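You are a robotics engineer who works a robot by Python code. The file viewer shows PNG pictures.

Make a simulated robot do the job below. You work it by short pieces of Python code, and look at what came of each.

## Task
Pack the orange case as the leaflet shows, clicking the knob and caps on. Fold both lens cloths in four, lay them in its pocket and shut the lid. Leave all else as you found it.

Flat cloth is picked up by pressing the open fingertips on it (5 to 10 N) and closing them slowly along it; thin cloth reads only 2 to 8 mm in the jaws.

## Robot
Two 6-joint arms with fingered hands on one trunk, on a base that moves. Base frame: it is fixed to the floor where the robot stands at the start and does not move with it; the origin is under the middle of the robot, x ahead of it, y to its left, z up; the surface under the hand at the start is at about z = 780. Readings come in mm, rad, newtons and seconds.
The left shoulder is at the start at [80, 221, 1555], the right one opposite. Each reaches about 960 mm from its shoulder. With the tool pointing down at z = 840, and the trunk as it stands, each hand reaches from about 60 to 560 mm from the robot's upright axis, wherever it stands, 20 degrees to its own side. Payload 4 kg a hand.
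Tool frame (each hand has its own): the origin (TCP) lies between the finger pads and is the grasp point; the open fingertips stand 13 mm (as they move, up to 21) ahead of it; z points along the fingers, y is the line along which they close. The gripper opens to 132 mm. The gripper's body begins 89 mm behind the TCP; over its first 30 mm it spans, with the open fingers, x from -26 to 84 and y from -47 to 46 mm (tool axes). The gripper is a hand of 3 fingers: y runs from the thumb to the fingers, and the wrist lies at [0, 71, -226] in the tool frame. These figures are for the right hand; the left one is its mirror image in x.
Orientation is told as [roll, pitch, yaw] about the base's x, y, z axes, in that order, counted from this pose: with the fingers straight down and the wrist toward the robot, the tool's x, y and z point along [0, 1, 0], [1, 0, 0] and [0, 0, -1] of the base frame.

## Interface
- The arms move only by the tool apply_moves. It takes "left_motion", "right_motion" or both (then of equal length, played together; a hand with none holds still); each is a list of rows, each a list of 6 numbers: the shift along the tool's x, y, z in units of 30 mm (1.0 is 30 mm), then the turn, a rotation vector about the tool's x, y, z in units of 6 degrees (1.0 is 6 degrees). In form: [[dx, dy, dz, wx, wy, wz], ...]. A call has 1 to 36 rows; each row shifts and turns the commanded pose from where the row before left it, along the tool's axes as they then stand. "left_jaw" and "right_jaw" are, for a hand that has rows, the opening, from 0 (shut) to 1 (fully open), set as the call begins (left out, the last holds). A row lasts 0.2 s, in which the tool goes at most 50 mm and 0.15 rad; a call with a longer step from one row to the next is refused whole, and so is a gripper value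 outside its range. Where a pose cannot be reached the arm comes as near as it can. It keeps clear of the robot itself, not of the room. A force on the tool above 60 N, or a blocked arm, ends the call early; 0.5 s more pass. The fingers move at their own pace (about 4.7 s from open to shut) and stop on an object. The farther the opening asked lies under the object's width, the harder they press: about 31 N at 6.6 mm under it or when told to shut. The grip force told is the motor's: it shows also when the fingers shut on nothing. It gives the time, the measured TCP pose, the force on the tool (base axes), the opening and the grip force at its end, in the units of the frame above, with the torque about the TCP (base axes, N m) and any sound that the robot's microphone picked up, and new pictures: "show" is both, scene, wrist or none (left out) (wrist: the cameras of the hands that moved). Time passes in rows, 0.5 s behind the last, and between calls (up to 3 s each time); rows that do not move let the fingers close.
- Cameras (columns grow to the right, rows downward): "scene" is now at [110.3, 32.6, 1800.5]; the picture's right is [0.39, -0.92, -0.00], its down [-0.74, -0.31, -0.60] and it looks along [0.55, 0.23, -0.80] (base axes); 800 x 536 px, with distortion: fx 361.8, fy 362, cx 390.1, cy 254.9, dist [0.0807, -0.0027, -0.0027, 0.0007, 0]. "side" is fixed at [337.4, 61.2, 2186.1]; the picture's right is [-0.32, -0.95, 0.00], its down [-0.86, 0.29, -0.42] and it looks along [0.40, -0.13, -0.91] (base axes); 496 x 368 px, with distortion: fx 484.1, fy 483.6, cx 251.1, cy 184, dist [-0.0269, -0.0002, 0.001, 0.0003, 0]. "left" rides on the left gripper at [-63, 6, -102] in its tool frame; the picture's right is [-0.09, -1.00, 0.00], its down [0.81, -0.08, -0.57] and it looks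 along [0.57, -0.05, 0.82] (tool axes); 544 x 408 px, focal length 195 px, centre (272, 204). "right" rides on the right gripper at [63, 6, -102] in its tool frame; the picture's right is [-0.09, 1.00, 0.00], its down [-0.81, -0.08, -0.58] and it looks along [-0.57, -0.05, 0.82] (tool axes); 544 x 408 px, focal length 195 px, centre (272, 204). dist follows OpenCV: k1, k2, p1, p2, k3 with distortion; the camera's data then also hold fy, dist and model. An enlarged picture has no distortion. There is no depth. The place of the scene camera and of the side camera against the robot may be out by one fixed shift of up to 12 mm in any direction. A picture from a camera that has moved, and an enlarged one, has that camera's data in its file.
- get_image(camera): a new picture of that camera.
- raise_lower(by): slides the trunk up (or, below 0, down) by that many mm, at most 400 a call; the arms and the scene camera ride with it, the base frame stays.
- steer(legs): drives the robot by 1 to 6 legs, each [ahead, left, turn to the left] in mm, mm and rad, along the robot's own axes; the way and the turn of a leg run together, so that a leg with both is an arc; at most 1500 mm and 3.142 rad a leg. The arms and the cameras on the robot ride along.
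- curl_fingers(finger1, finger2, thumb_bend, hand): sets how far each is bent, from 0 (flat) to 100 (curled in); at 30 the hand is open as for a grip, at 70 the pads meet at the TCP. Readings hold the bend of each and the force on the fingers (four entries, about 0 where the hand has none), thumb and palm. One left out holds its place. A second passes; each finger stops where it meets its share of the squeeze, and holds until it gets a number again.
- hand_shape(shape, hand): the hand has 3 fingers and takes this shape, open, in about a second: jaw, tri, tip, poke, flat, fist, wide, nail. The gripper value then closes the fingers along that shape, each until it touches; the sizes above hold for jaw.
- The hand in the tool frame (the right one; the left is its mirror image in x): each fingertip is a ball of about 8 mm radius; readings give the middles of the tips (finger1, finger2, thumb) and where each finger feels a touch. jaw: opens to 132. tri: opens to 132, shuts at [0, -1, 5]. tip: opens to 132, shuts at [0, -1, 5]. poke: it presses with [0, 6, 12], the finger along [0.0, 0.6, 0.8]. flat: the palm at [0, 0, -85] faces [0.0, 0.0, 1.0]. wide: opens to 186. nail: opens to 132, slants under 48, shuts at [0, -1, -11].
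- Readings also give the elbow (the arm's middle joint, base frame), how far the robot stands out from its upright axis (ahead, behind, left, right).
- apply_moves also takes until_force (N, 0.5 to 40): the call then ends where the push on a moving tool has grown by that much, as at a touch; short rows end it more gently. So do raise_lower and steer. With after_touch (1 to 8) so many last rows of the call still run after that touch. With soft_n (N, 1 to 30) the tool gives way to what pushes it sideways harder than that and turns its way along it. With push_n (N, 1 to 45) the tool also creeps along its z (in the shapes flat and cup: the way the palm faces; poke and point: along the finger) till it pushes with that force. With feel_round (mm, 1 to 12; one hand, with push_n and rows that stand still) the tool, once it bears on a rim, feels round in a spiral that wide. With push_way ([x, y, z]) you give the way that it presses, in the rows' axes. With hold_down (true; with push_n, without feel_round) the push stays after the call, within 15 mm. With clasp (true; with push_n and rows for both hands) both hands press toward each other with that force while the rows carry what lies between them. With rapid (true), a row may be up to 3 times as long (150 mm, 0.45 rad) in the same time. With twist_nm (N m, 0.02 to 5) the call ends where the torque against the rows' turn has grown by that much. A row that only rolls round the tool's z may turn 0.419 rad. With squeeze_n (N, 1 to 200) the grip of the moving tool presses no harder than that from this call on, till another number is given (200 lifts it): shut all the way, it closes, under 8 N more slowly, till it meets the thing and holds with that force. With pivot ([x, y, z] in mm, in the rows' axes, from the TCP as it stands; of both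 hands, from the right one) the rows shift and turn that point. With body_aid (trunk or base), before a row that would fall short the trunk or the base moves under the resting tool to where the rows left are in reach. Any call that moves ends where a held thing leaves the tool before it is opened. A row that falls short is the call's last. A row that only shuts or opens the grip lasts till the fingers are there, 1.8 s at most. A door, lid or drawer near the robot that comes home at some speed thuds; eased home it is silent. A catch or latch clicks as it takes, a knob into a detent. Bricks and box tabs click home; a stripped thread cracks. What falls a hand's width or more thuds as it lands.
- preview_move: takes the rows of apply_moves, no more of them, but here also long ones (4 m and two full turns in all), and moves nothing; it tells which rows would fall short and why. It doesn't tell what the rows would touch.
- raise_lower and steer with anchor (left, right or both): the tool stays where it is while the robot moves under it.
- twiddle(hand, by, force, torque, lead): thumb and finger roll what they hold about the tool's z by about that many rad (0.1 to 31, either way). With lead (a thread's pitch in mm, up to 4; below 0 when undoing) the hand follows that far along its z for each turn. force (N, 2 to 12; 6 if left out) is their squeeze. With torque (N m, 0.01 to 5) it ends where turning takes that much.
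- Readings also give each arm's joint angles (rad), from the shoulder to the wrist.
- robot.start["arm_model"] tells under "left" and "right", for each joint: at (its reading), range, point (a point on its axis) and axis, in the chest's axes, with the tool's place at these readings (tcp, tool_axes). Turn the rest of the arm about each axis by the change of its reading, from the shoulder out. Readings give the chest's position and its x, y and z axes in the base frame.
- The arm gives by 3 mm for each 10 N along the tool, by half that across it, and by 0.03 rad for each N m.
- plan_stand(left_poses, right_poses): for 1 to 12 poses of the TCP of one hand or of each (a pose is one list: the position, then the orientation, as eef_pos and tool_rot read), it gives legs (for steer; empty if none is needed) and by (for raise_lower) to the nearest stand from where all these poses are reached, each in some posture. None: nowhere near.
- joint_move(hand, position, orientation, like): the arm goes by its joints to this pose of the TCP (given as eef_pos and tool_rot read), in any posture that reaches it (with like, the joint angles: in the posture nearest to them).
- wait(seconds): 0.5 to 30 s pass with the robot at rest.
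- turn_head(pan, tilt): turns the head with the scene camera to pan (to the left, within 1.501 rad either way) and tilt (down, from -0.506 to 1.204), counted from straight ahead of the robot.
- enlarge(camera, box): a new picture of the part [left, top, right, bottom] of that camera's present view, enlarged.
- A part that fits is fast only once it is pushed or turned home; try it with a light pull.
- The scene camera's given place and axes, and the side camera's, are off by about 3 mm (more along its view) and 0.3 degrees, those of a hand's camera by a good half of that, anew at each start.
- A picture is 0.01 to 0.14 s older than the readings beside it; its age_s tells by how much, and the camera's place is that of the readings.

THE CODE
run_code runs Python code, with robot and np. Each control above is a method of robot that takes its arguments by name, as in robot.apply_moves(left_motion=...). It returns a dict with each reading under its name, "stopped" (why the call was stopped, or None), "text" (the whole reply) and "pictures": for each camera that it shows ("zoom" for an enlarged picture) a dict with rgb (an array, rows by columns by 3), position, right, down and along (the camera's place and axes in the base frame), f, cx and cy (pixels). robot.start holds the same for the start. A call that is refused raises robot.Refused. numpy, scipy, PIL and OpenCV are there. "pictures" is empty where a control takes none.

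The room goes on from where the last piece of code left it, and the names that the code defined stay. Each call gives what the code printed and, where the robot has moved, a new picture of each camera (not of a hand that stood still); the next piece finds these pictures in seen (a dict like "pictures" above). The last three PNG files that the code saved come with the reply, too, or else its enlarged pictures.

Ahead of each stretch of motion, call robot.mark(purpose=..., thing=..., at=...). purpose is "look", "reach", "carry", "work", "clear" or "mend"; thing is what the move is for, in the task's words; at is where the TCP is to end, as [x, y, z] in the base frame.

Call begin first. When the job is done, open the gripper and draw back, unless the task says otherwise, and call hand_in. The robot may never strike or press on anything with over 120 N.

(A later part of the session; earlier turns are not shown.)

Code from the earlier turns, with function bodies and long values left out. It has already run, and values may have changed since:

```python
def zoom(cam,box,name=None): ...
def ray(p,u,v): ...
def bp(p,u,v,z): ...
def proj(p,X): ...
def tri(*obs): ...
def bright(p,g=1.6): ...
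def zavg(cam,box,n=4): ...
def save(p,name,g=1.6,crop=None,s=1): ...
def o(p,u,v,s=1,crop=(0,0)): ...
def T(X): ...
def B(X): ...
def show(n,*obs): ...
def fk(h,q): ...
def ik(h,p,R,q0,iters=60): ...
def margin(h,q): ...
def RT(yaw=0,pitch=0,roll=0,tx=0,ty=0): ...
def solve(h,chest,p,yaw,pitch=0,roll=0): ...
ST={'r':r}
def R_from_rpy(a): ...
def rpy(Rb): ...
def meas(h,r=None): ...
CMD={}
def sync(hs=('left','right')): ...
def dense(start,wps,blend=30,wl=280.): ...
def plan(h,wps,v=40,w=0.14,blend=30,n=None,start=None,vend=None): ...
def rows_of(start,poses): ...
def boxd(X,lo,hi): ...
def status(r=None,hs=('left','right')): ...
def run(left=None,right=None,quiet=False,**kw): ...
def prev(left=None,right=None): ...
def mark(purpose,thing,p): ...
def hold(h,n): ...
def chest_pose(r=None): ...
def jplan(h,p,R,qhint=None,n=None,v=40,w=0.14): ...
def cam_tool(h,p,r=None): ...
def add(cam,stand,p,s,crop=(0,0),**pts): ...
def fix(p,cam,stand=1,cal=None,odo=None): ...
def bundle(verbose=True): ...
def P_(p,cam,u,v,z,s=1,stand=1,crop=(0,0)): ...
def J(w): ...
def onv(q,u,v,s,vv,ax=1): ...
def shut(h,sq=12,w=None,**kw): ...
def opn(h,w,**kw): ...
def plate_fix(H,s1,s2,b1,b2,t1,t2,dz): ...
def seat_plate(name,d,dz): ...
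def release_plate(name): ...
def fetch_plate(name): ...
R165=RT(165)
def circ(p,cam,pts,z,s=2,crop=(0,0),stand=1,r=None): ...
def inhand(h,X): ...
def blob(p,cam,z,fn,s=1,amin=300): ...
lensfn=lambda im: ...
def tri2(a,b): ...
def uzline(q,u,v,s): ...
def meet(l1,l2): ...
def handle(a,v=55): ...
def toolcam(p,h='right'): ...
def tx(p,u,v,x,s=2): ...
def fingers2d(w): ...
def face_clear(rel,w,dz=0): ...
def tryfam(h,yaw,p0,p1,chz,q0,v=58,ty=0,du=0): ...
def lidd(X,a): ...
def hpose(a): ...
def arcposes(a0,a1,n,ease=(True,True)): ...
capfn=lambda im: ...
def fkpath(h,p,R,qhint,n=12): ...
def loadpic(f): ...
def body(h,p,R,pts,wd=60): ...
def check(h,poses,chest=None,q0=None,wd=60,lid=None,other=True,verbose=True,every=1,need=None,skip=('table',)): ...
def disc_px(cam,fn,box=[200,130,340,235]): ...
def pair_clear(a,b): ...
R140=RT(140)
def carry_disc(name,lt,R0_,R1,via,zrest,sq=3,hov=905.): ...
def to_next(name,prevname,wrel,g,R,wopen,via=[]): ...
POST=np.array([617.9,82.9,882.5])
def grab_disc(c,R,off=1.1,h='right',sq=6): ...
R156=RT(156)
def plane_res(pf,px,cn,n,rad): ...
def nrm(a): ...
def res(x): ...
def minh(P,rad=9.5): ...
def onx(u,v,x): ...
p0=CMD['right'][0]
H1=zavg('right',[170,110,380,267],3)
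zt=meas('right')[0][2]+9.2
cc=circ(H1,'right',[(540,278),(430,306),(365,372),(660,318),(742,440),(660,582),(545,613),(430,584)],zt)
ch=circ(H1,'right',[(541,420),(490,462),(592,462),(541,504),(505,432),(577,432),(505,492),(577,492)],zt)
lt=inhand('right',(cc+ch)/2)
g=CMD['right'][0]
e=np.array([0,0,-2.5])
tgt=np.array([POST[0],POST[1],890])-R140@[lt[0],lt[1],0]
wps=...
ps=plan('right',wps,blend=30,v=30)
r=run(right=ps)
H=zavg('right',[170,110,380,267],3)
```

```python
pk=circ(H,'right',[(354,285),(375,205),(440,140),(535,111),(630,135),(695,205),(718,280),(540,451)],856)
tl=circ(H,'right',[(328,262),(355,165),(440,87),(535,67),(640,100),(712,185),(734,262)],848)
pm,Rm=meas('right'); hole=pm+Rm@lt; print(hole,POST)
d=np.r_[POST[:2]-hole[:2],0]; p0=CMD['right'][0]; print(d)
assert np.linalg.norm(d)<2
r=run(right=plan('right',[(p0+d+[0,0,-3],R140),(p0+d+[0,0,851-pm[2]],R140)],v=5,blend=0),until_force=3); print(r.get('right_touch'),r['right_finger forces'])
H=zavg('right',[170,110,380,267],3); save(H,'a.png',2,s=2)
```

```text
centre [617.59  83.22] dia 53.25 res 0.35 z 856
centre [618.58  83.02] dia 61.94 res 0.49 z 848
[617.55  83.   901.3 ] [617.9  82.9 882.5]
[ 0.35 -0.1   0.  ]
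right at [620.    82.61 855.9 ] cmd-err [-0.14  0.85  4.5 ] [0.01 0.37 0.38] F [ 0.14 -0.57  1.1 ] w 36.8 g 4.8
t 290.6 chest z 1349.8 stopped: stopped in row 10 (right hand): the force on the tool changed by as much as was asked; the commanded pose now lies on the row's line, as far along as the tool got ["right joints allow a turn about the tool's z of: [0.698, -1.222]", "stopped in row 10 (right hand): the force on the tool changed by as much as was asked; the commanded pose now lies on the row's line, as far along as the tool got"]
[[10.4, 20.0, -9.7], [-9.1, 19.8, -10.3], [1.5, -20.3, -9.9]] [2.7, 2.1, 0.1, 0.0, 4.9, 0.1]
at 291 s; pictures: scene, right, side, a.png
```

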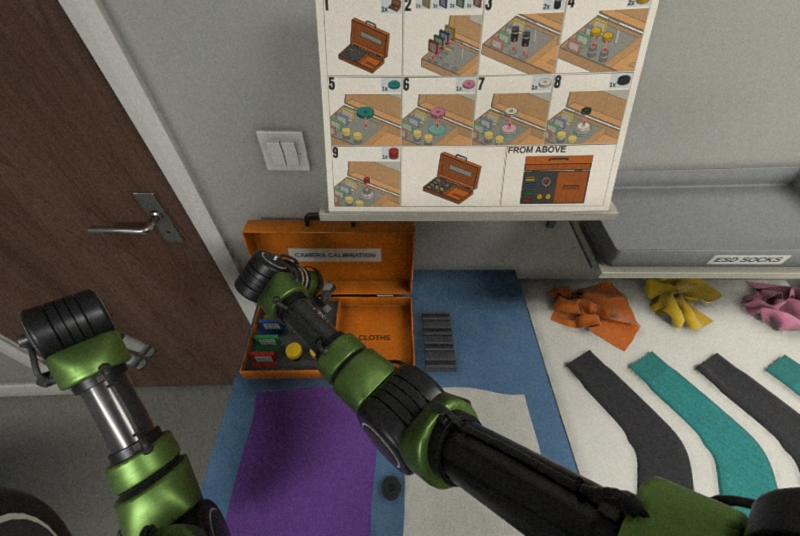

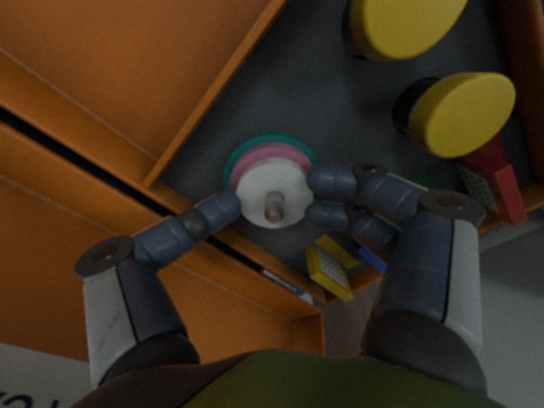

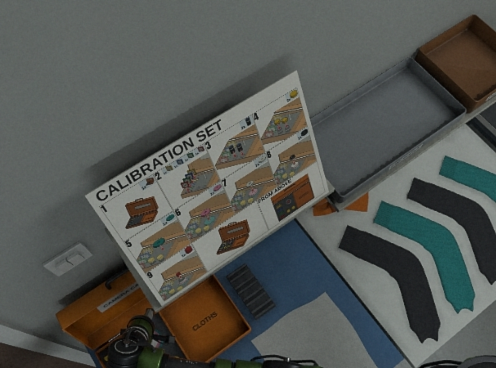

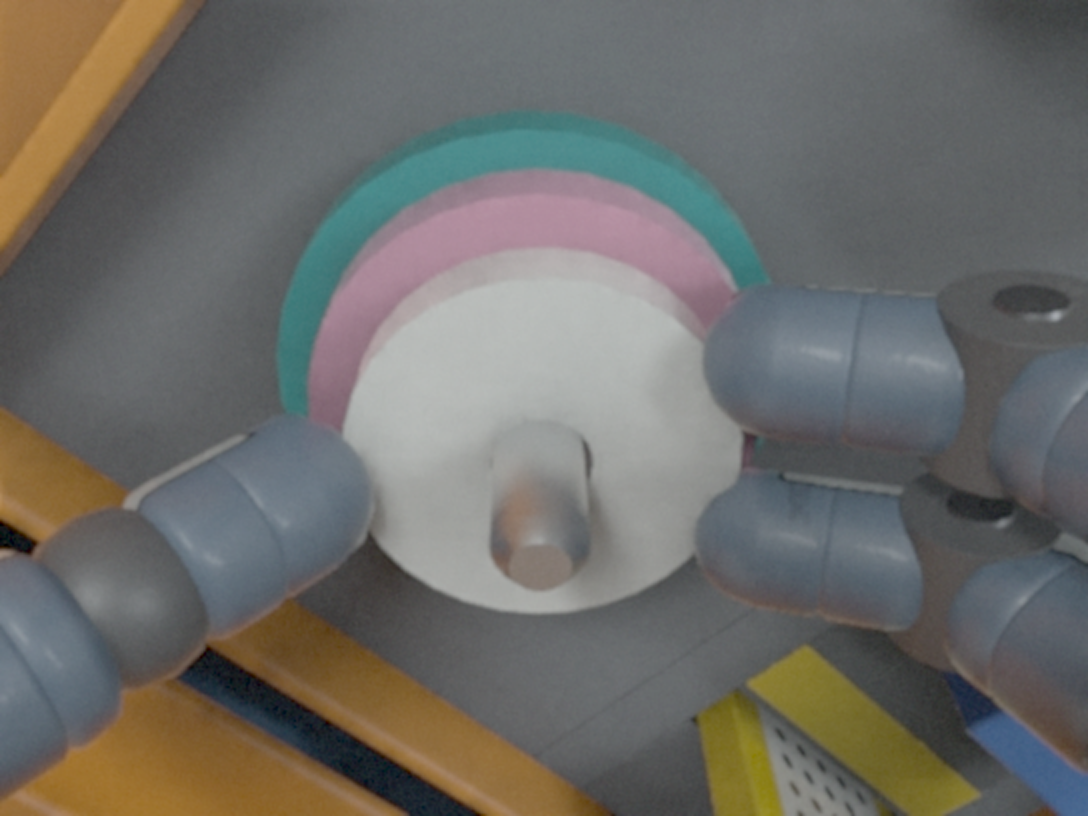

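```python
S=zavg('scene',[340,400,450,510],4); save(S,'a.png',1.8); print(S['rgb'].shape)
cp,cR=chest_pose()
for h in ('right','left'):
    for j in robot.start['arm_model'][h]['joints'] if isinstance(robot.start['arm_model'][h],dict) and 'joints' in robot.start['arm_model'][h] else []: print(h,j['range'])
def scan(h,p,yaws,pitch=0,roll=0,chest=None,q0=None):
    cp,cR=chest or chest_pose(); out=[]
    for yw in yaws:
        best=None
        for qq in ([q0] if q0 is not None else [ST['r'][h+'_joint angles'],[0,0,0,1.9,0,-1.4,0]]):
            q,e=ik(h,cR.T@(np.array(p,float)-cp),cR.T@RT(yw,pitch,roll),np.array(qq,float))
            m=margin(h,q) if e<0.01 else -9
            if best is None or m>best[0]: best=(m,q)
        out.append((yw,round(best[0],2),best[1].round(2).tolist()))
    return out
for o_ in scan('right',(300,-108,818),range(-180,181,20)): print(o_)
```

```text
(538, 800, 3)
(-180, np.float64(0.33), [-1.14, -0.39, 0.0, 2.23, -0.63, -1.52, -2.07])
(-160, np.float64(0.3), [-1.08, -0.45, 0.0, 2.27, -0.46, -1.29, -2.4])
(-140, np.float64(0.16), [-0.97, -0.49, 0.0, 2.29, -0.19, -1.13, -2.84])
(-120, np.float64(0.07), [-0.85, -0.49, 0.0, 2.29, 0.14, -1.12, 2.93])
(-100, np.float64(0.29), [-0.74, -0.46, 0.0, 2.28, 0.42, -1.26, 2.47])
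(-80, np.float64(0.33), [-0.67, -0.4, 0.0, 2.24, 0.61, -1.48, 2.12])
(-60, np.float64(0.29), [-0.64, -0.34, 0.0, 2.19, 0.7, -1.72, 1.84])
(-40, np.float64(0.06), [-0.64, -0.27, 0.0, 2.14, 0.74, -1.94, 1.6])
(-20, np.float64(-0.15), [-0.68, -0.2, 0.0, 2.09, 0.72, -2.15, 1.35])
(0, np.float64(-0.33), [-0.73, -0.15, 0.0, 2.04, 0.64, -2.34, 1.07])
(20, np.float64(-0.47), [-0.79, -0.12, 0.0, 2.0, 0.47, -2.48, 0.73])
(40, np.float64(-0.56), [-0.86, -0.1, 0.0, 1.98, 0.2, -2.57, 0.29])
(60, np.float64(-0.57), [-0.93, -0.1, 0.0, 1.98, -0.13, -2.58, -0.2])
(80, np.float64(-0.5), [-1.0, -0.11, 0.0, 2.0, -0.42, -2.5, -0.65])
(100, np.float64(-0.36), [-1.07, -0.15, 0.0, 2.03, -0.61, -2.37, -1.02])
(120, np.float64(-0.18), [-1.12, -0.19, 0.0, 2.08, -0.71, -2.19, -1.3])
(140, np.float64(0.02), [-1.16, -0.26, 0.0, 2.13, -0.74, -1.98, -1.55])
(160, np.float64(0.25), [-1.17, -0.32, 0.0, 2.18, -0.71, -1.76, -1.8])
(180, np.float64(0.33), [-1.14, -0.39, 0.0, 2.23, -0.63, -1.52, -2.07])
at 291 s; pictures: a.png
```

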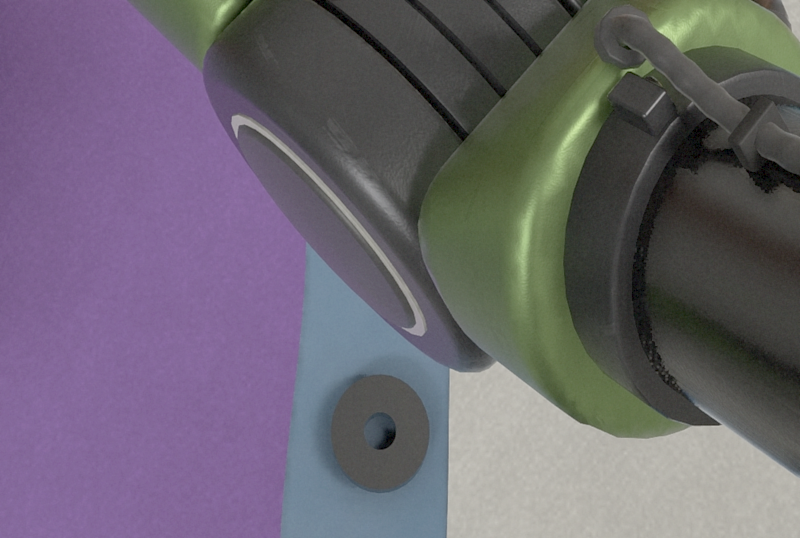

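```python
cb=circ(S,'scene',[(383,375),(345,392),(331,432),(345,475),(380,492),(415,473),(429,430),(416,390)],827,s=1)
print(P_(S,'scene',449,432,820),P_(S,'scene',290,432,820))
R175=RT(175); p,R0_=CMD['right']
g=np.r_[cb[:2]+[0,-1.7],818.5]-R175@[0.3,1.2,0]
ps=plan('right',[(np.array([p[0],p[1],898]),R140),(np.array([480,0,905.]),R156),(g+[10,4,62],R175),(g+[0,0,22],R175)],blend=30)
check('right',ps,wd=70); print(prev(None,ps) if False else prev(right=ps))
```

```text
centre [ 288.99 -100.68] dia 35.3 res 0.54 z 827
[ 290.09 -125.29  820.  ] [289.95 -68.5  820.  ]
right 13 rows; ikerr 0.0 margin 0.2 dq 0.21 {'table': (5, 'tip'), 'case': (2, 'tip'), 'lid': (20, 'tip')} q [-1.2  -0.36  0.    2.28 -0.67 -1.66 -2.  ]
every row is in reach
right fingertips at the last pose, as now bent (base frame): [[283.0, -30.0, 849.0], [278.0, -6.0, 849.0], [333.0, -7.0, 851.0]]
None
at 291 s; pictures: scene, side
```

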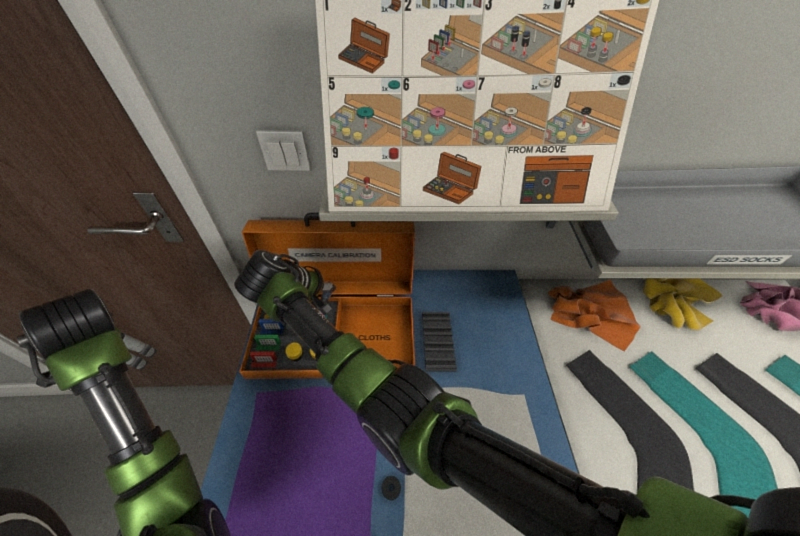

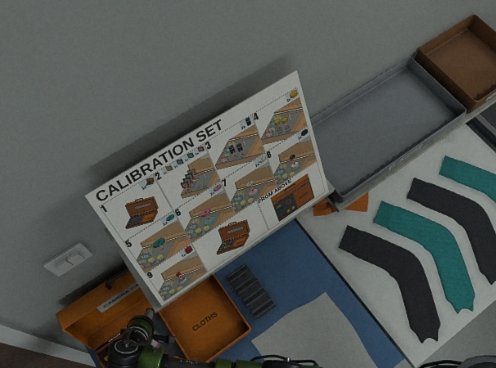

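```python
mark('clear','white disc',[p[0],p[1],898]); opn('right',43,quiet=True,squeeze_n=8)
mark('reach','black disc',g); r=run(right=ps)
H=zavg('right',[170,100,380,257],3); save(H,'a.png',2.2,s=2)
S=zavg('scene',[235,280,425,400],3); save(S,'b.png',1.6)
```

```text
right at [ 289.41 -101.43  838.6 ] cmd-err [-0.8   0.76 -1.9 ] [-0.01 -0.11 -0.12] F [-0.12 -0.07  0.3 ] w 43.2 g 0.0
t 295.4 chest z 1349.9 stopped: None ["right joints allow a turn about the tool's z of: [0.524, -0.873]"]
at 295 s; pictures: scene, right, side, a.png, b.png
```

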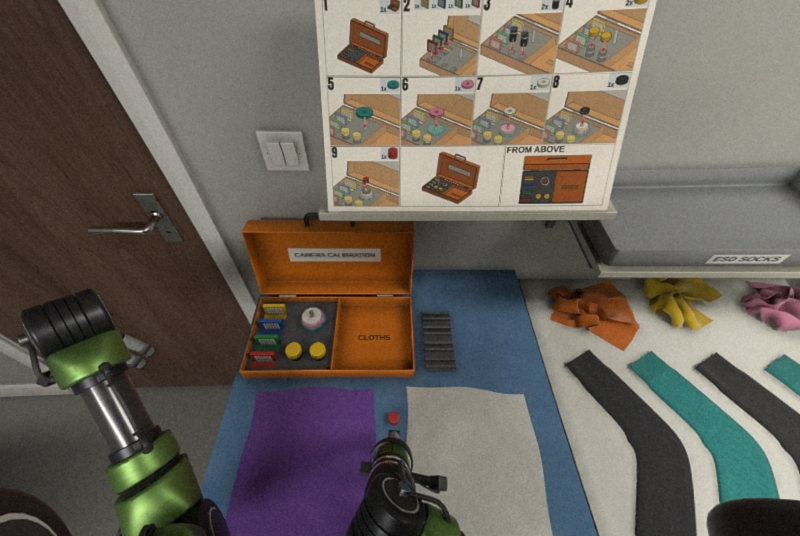

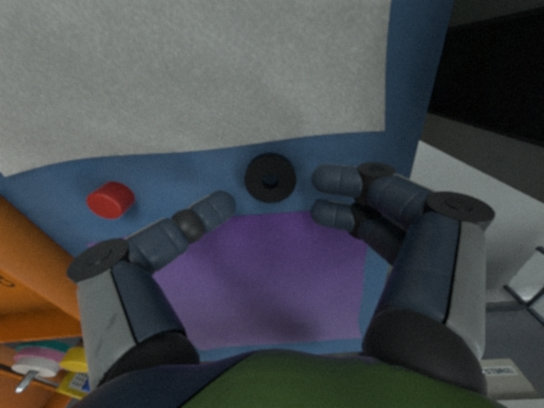

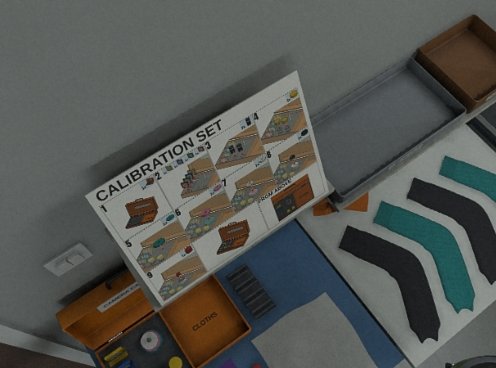

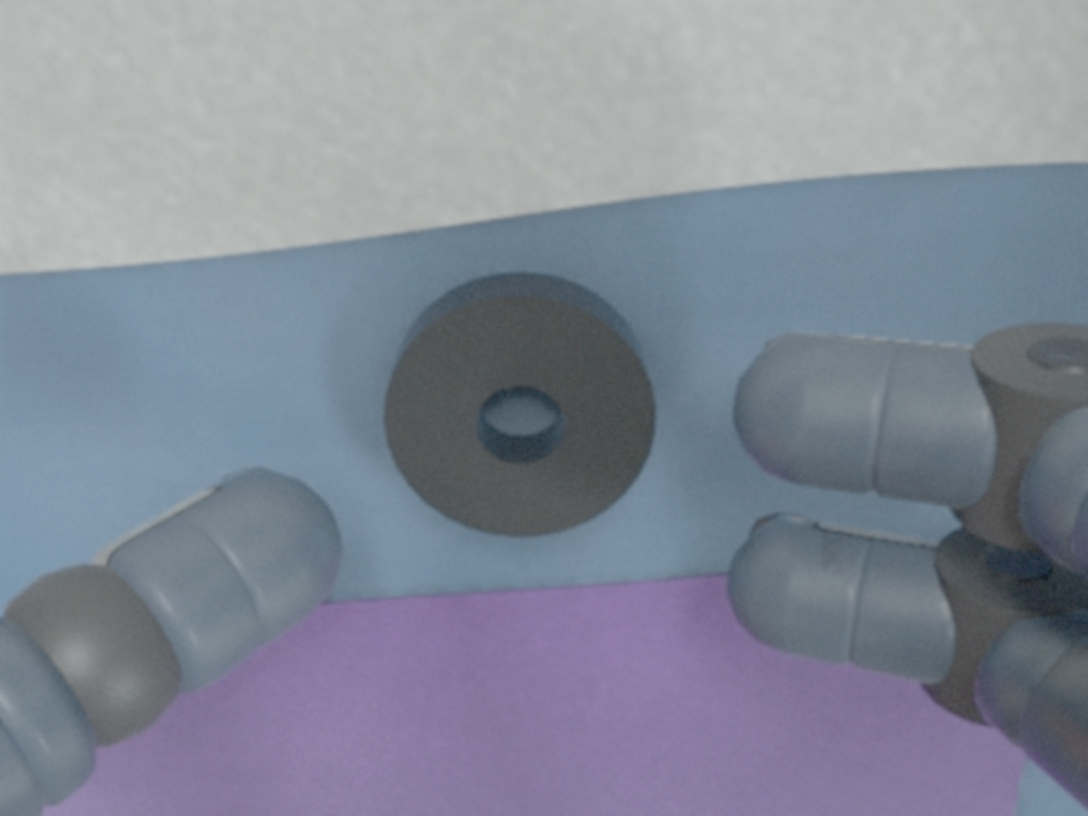

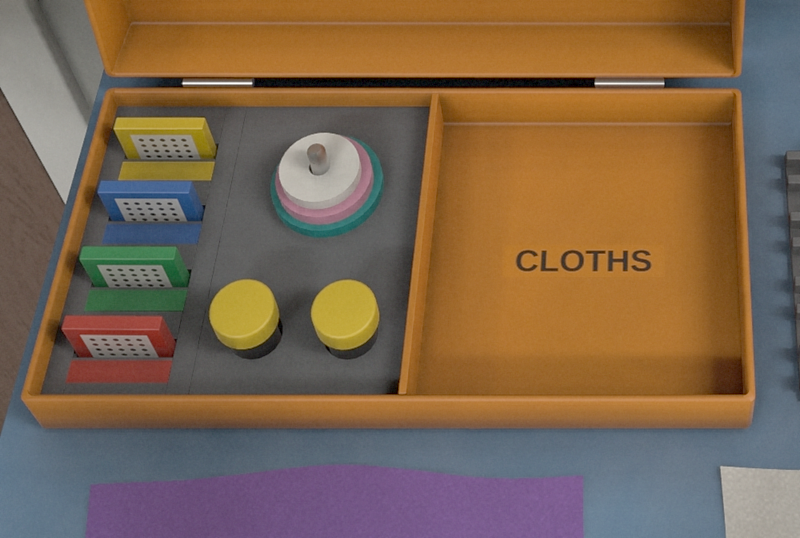

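```python
cc=circ(H,'right',[(520,295),(425,328),(385,415),(425,502),(522,536),(615,500),(656,412),(615,328)],826.5)
ch=circ(H,'right',[(520,385),(477,424),(564,424),(520,463)],826.5)
c=(cc+ch)/2
p,_=meas('right'); e=(p-CMD['right'][0])*[1,1,0]
g=np.r_[c[:2],814.]-R175@[0.2,2.0,0]
run(right=plan('right',[(g-e+[0,0,12],R175)],v=10,blend=0),quiet=True,right_jaw=J(38))
r=run(right=plan('right',[(g-e,R175)],v=4,blend=0),until_force=3)
print(r.get('right_touch'),r['right_finger forces'],r['right_fingertips'])
assert meas('right')[0][2]<821
r=run(right=hold('right',7),right_jaw=0.0,squeeze_n=5,push_n=3)
print(r.get('right_touch'),r['right_finger forces'],r['right_fingertips'])
H=zavg('right',[170,110,380,267],3); save(H,'a.png',2.2,s=2)
```

```text
centre [ 289.68 -102.14] dia 34.58 res 0.19 z 826.5
centre [ 289.62 -102.03] dia 11.18 res 0.04 z 826.5
right at [ 291.6  -101.46  818.6 ] cmd-err [-0.86  1.36  4.6 ] [-0.02 -0.23 -0.12] F [-0.27  0.5  -0.7 ] w 38.8 g 0.0
t 297.6 chest z 1349.8 stopped: stopped in row 4 (right hand): the force on the tool changed by as much as was asked; the commanded pose now lies on the row's line, as far along as the tool got ["right joints allow a turn about the tool's z of: [0.524, -0.873]", "stopped in row 4 (right hand): the force on the tool changed by as much as was asked; the commanded pose now lies on the row's line, as far along as the tool got"]
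None [0.0, 0.0, 0.0, 0.0, 0.1, 0.0] [[12.1, 27.3, -9.7], [-12.3, 28.5, -9.7], [-0.3, -29.3, -12.1]]
right at [ 291.53 -101.34  817.9 ] cmd-err [-0.07  0.12 -0.7 ] [ 0.11 -0.01  0.  ] F [0.68 0.52 3.2 ] w 27.6 g 4.9
t 300.4 chest z 1349.9 stopped: None ["right joints allow a turn about the tool's z of: [0.524, -0.873]"]
[[7.0, 16.9, -6.8], [-7.0, 15.3, -7.2], [-0.1, -16.3, -8.2]] [3.0, 2.3, 0.0, 0.1, 5.9, 0.0] [[11.6, 21.8, -11.4], [-11.8, 21.0, -11.2], [-0.7, -21.7, -12.6]]
at 300 s; pictures: scene, right, side, a.png
```

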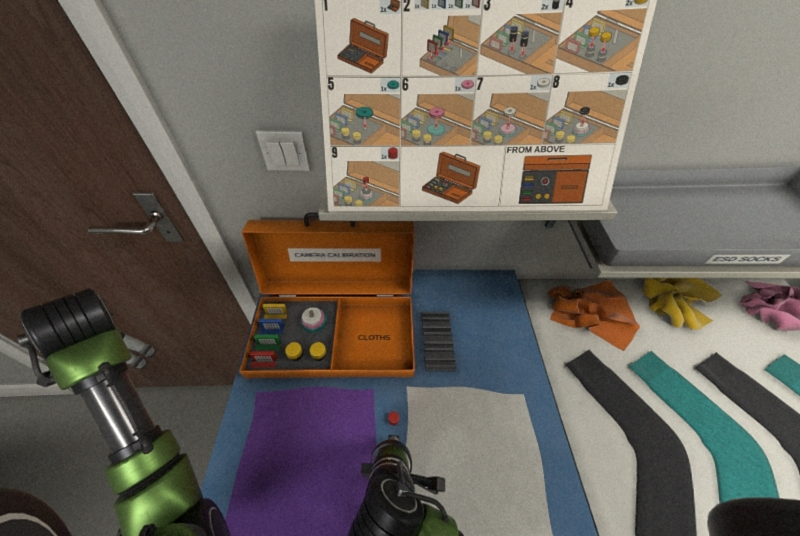

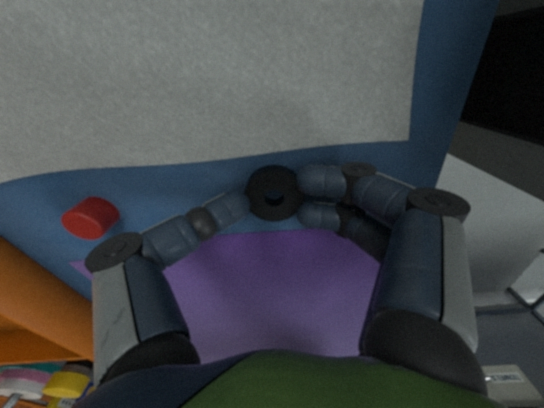

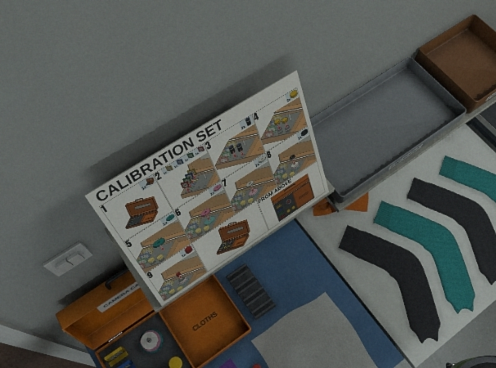

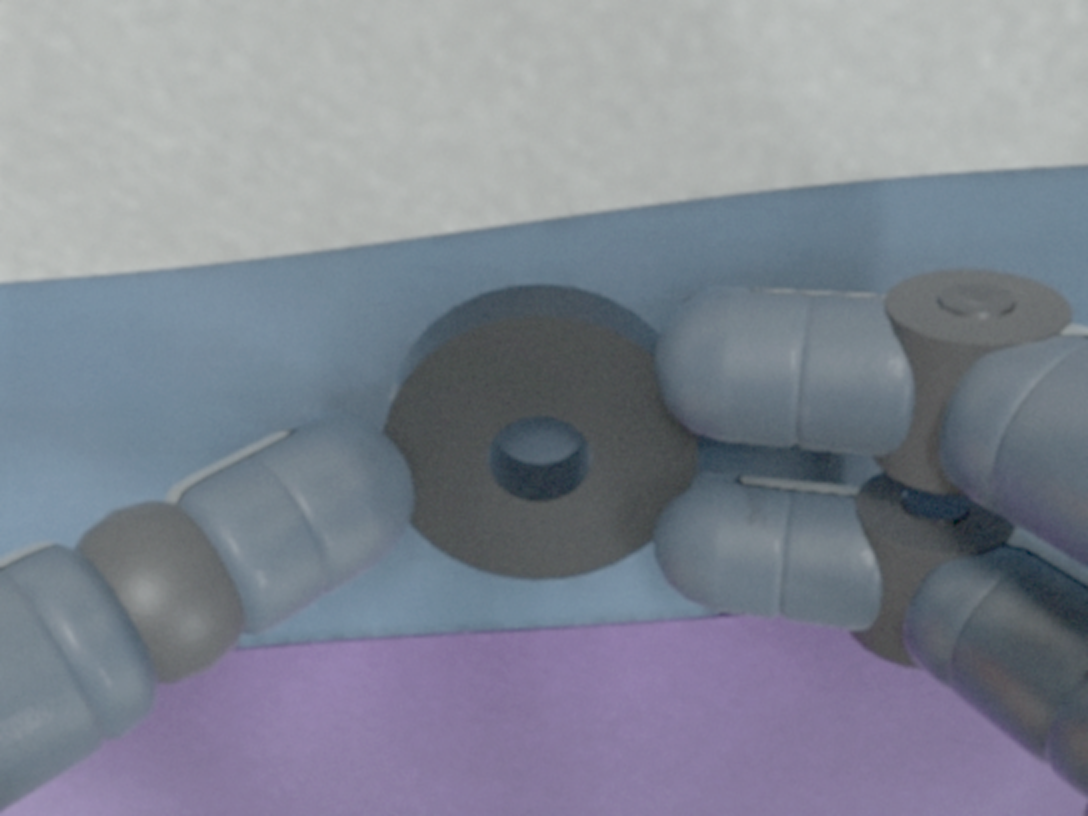

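```python
p0=CMD['right'][0]; mark('carry','black disc',[POST[0],POST[1],864])
r=run(right=[(p0+[0,0,4],R175),(p0+[0,0,11],R175)])
print(r.get('right_touch'),r['right_finger forces'],r['right_fingertips'])
H1=zavg('right',[170,110,380,267],3); save(H1,'a.png',2.2,s=2)
```

```text
right at [ 291.28 -101.47  828.6 ] cmd-err [-0.25 -0.13 -0.3 ] [ 0.1  -0.12 -0.12] F [-0.12 -0.38 -0.1 ] w 27.6 g 4.7
t 301.3 chest z 1349.8 stopped: None ["right joints allow a turn about the tool's z of: [0.524, -0.873]"]
[[6.5, 16.5, -6.7], [-6.8, 16.3, -5.7], [-0.2, -16.1, -8.4]] [2.7, 1.8, 0.1, 0.0, 3.8, 0.0] [[11.6, 21.8, -11.4], [-11.8, 21.0, -11.2], [-0.7, -21.7, -12.6]]
at 301 s; pictures: scene, right, side, a.png
```

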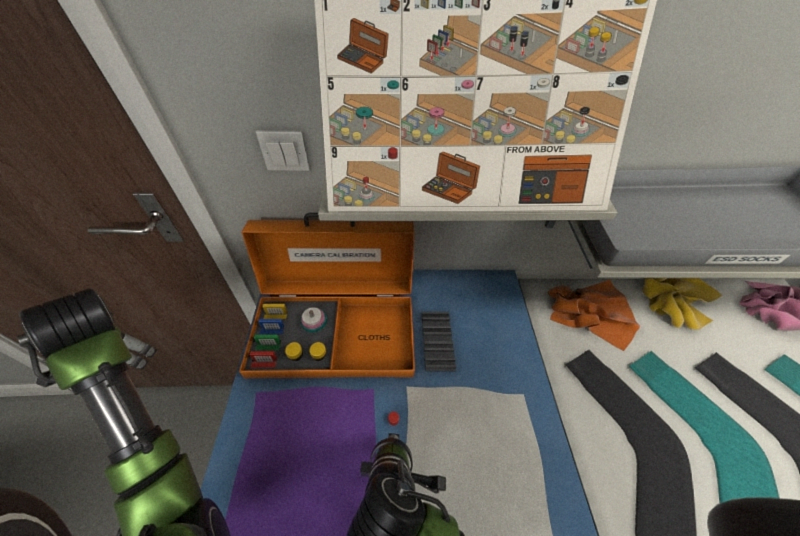

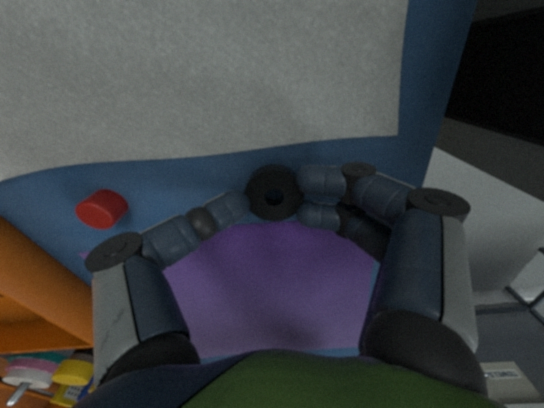

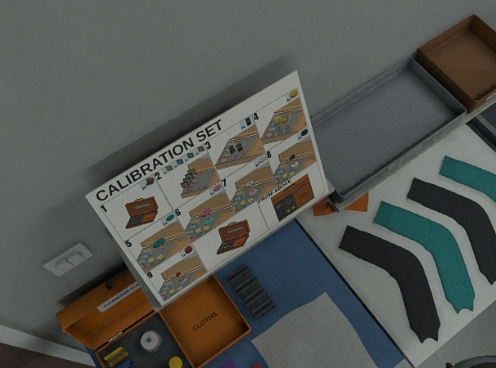

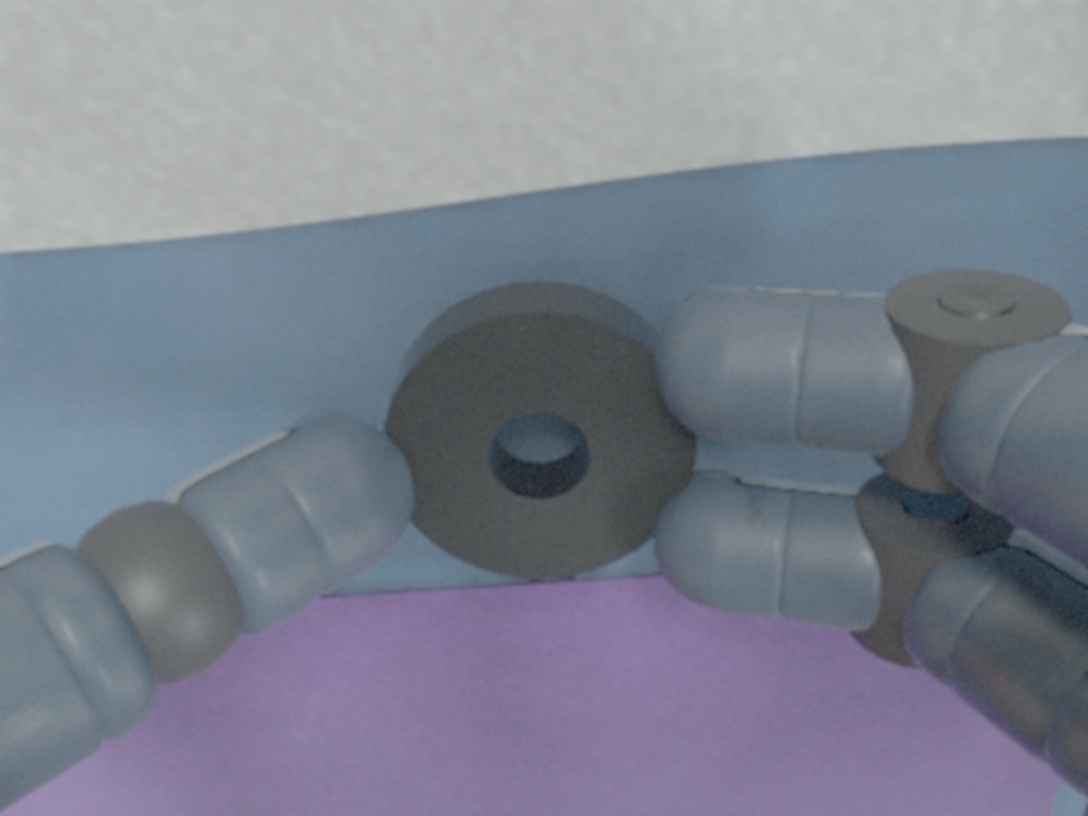

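```python
zt=meas('right')[0][2]+8.3
cc=circ(H1,'right',[(540,312),(445,339),(390,415),(630,340),(696,445),(625,550),(540,577),(450,548)],zt)
ch=circ(H1,'right',[(540,413),(490,455),(590,455),(540,497)],zt)
lt=inhand('right',(cc+ch)/2); print(lt)
g=CMD['right'][0]; e=np.array([0,0,-1.5])
tgt=np.array([POST[0],POST[1],890])-R140@[lt[0],lt[1],0]
wps=[(g+[8,4,40],R175),(np.array([470,-5,898.]),R156),(tgt-e+[0,0,7],R140),(tgt-e,R140)]
ps=plan('right',wps,blend=24,v=32); check('right',ps,wd=60,need=5,skip=('table','case'))
r=run(right=ps); print(r.get('right_touch'),r['right_finger forces'])
H=zavg('right',[170,110,380,267],3); save(H,'a.png',2,s=2); print(tgt)
```

```text
centre [ 289.03 -102.39] dia 34.23 res 0.48 z 836.9
centre [ 289.03 -102.25] dia 11.1 res 0.01 z 836.9
[ 1.03  2.15 -8.31]
right 15 rows; ikerr 0.0 margin 0.21 dq 0.16 {'table': (8, 'tip'), 'case': (18, 'tip'), 'lid': (30, 'tip')} q [-0.8   0.73  0.    1.   -0.7  -1.65 -1.73]
right at [621.01  81.47 891.  ] cmd-err [ 0.81 -0.84 -0.5 ] [ 0.    0.   -0.08] F [ 0.1  -0.35  0.4 ] w 27.6 g 5.2
t 304.9 chest z 1349.9 stopped: None ["right joints allow a turn about the tool's z of: [0.873, -1.222]"]
[[7.8, 16.9, -7.2], [-6.9, 16.4, -5.3], [0.1, -15.7, -8.9]] [2.6, 1.7, 0.0, 0.0, 3.6, 0.1]
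[620.21  82.31 890.  ]
at 305 s; pictures: scene, right, side, a.png
```

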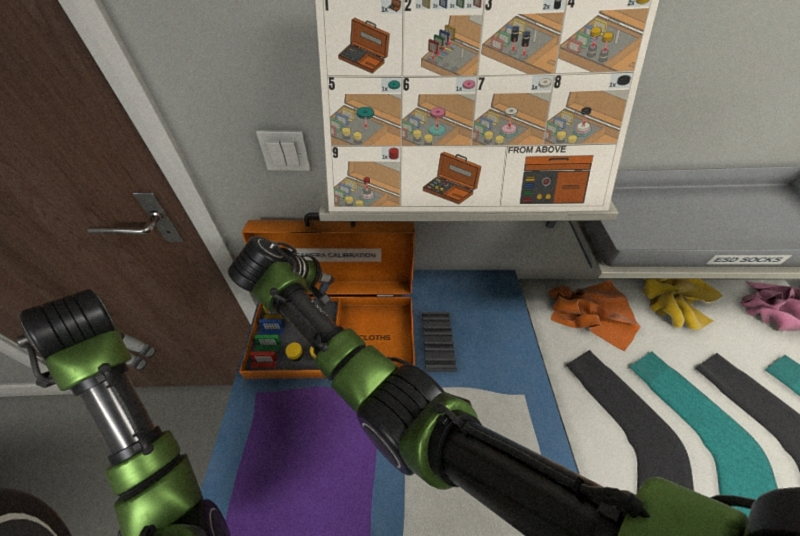

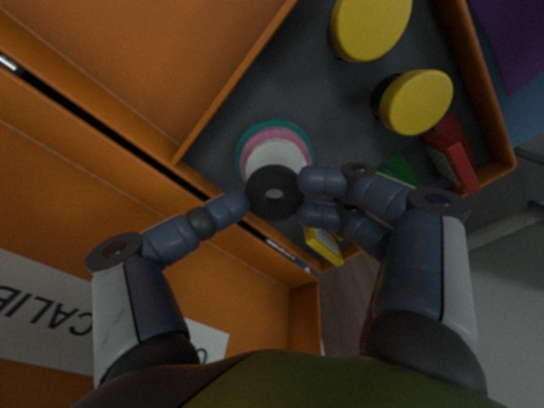

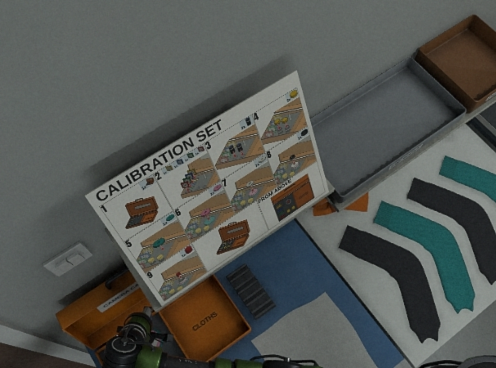

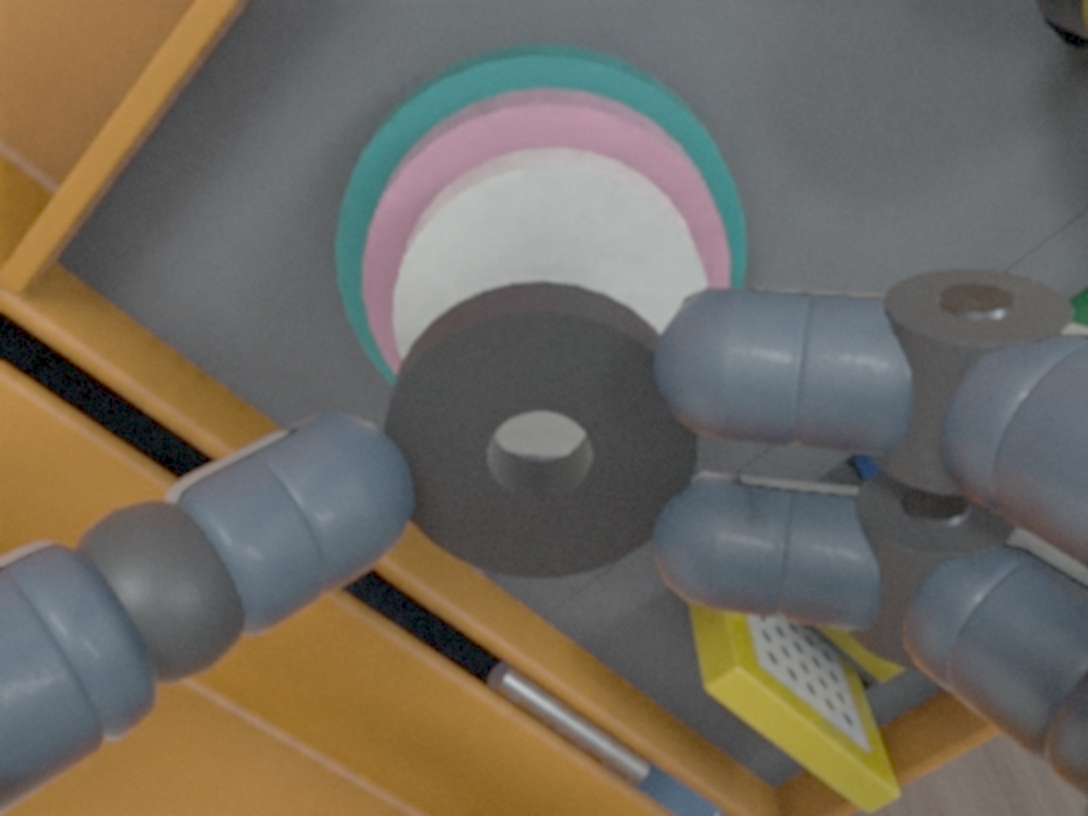

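```python
pm,Rm=meas('right'); hole=pm+Rm@lt
d=np.r_[POST[:2]-hole[:2],0]*0.8; p0=CMD['right'][0]; print(d)
r=run(right=plan('right',[(p0+d+[0,0,-3],R140),(p0+d+[0,0,859-pm[2]],R140)],v=4.5,blend=0),until_force=3); print(r.get('right_touch'),r['right_finger forces'])
H=zavg('right',[170,110,380,267],3); save(H,'a.png',2,s=2)
S=zavg('scene',[370,395,420,440],3); save(S,'b.png',1.8)
```

```text
[-0.65  0.67  0.  ]
right at [620.68  83.13 863.9 ] cmd-err [1.12 0.15 4.4 ] [ 0.    0.   -0.08] F [ 0.08 -0.76  1.3 ] w 27.6 g 5.2
t 307.2 chest z 1349.8 stopped: stopped in row 9 (right hand): the force on the tool changed by as much as was asked; the commanded pose now lies on the row's line, as far along as the tool got ["right joints allow a turn about the tool's z of: [0.698, -1.222]", "stopped in row 9 (right hand): the force on the tool changed by as much as was asked; the commanded pose now lies on the row's line, as far along as the tool got"]
[[6.7, 17.7, -6.9], [-7.0, 16.1, -5.4], [0.0, -15.5, -9.5]] [2.8, 2.2, 0.0, 0.0, 4.4, 0.1]
at 307 s; pictures: scene, right, side, a.png, b.png
```

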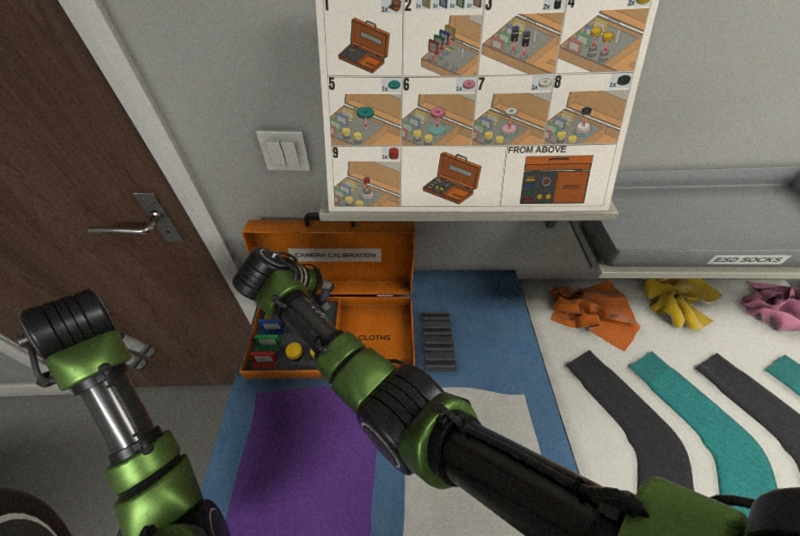

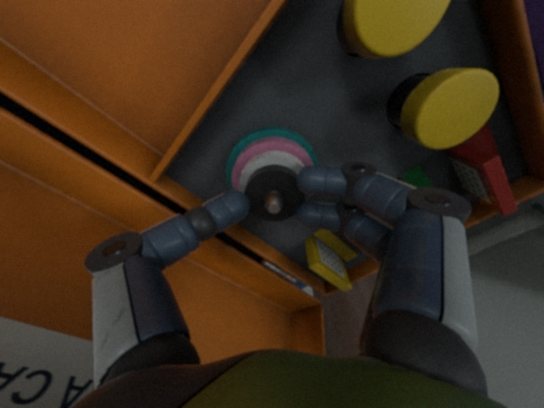

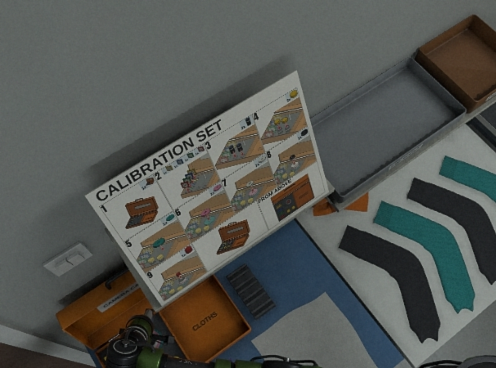

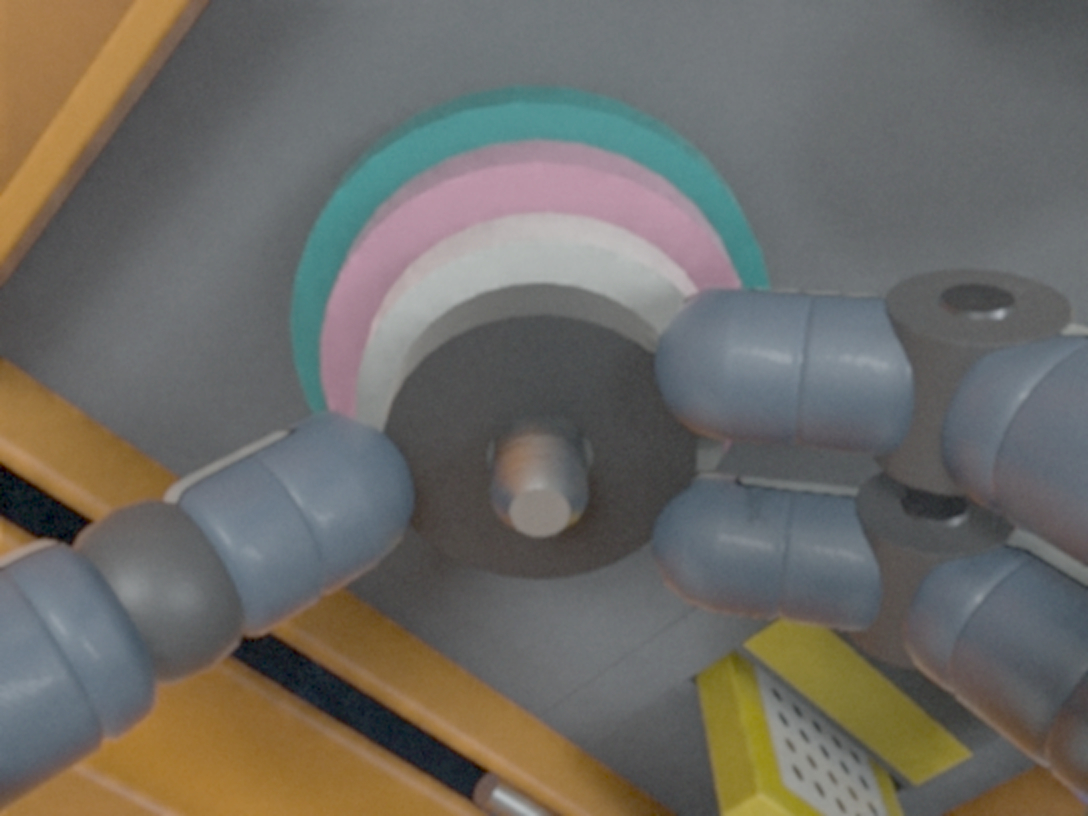

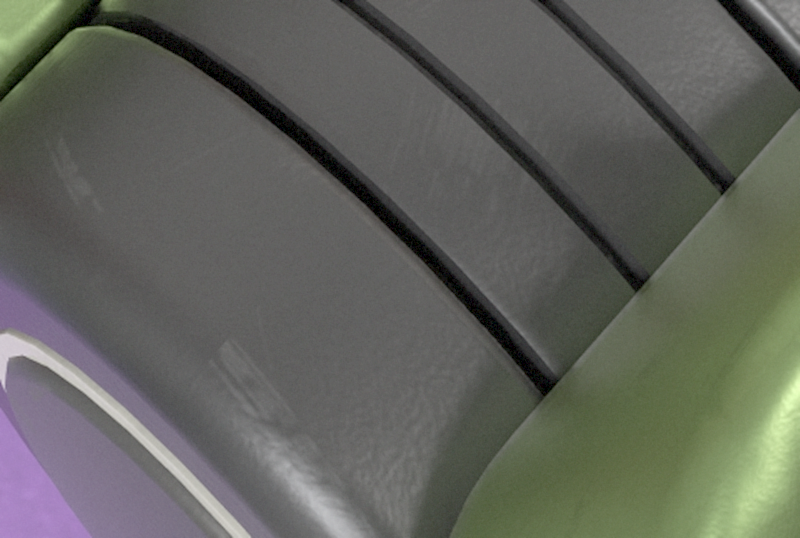

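```python
k0=P_(seen['scene'],'scene',393.3,418.3,835); print(k0)
p,_=CMD['right']; R165=RT(165)
g=np.r_[k0[:2]+[0,-1.5],838.]-R165@[0.3,1.0,0]
mark('clear','black disc',[p[0],p[1],900]); opn('right',35,quiet=True,squeeze_n=8)
mid=np.array([470,-45,905.])
ps=plan('right',[(np.array([p[0],p[1],902]),R140),(mid,R156)],blend=24); check('right',ps,wd=50); check('right',ps[-1:],wd=132,need=10)
mark('reach','red knob',g); run(right=ps,quiet=True)
r=robot.hand_shape(shape='jaw',hand='right'); ST['r']=r
ps=plan('right',[(g+[6,6,50],R165),(g+[0,0,26],R165)],blend=20,v=16); check('right',ps,wd=60)
r=run(right=ps+[ps[-1]]*3,right_jaw=J(34))
H=zavg('right',[190,110,360,237],3); save(H,'a.png',2,s=2)
S=zavg('scene',[235,280,425,400],3); save(S,'b.png',1.6)
```

```text
[ 401.11 -104.81  835.  ]
right 8 rows; ikerr 0.0 margin 0.21 dq 0.2 {'case': (8, 'tip'), 'lid': (29, 'tip')} q [-0.84  0.15  0.    1.96 -0.68 -1.8  -2.15]
right 1 rows; ikerr 0.0 margin 0.21 dq 1.0 {'case': (33, 'tip')} q [-0.84  0.15  0.    1.96 -0.68 -1.8  -2.15]
right 9 rows; ikerr 0.0 margin 0.21 dq 0.04 {'table': (28, 'tip'), 'case': (27, 'tip')} q [-0.85 -0.15  0.    2.17 -0.62 -1.65 -2.2 ]
right at [ 401.34 -107.64  864.5 ] cmd-err [-0.81 -1.35  0.5 ] [0.04 0.17 0.02] F [ 0.12 -0.98  0.1 ] w 34.8 g 0.1
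t 314.3 chest z 1349.9 stopped: None ["right joints allow a turn about the tool's z of: [0.524, -0.698]"]
at 314 s; pictures: scene, right, side, a.png, b.png
```

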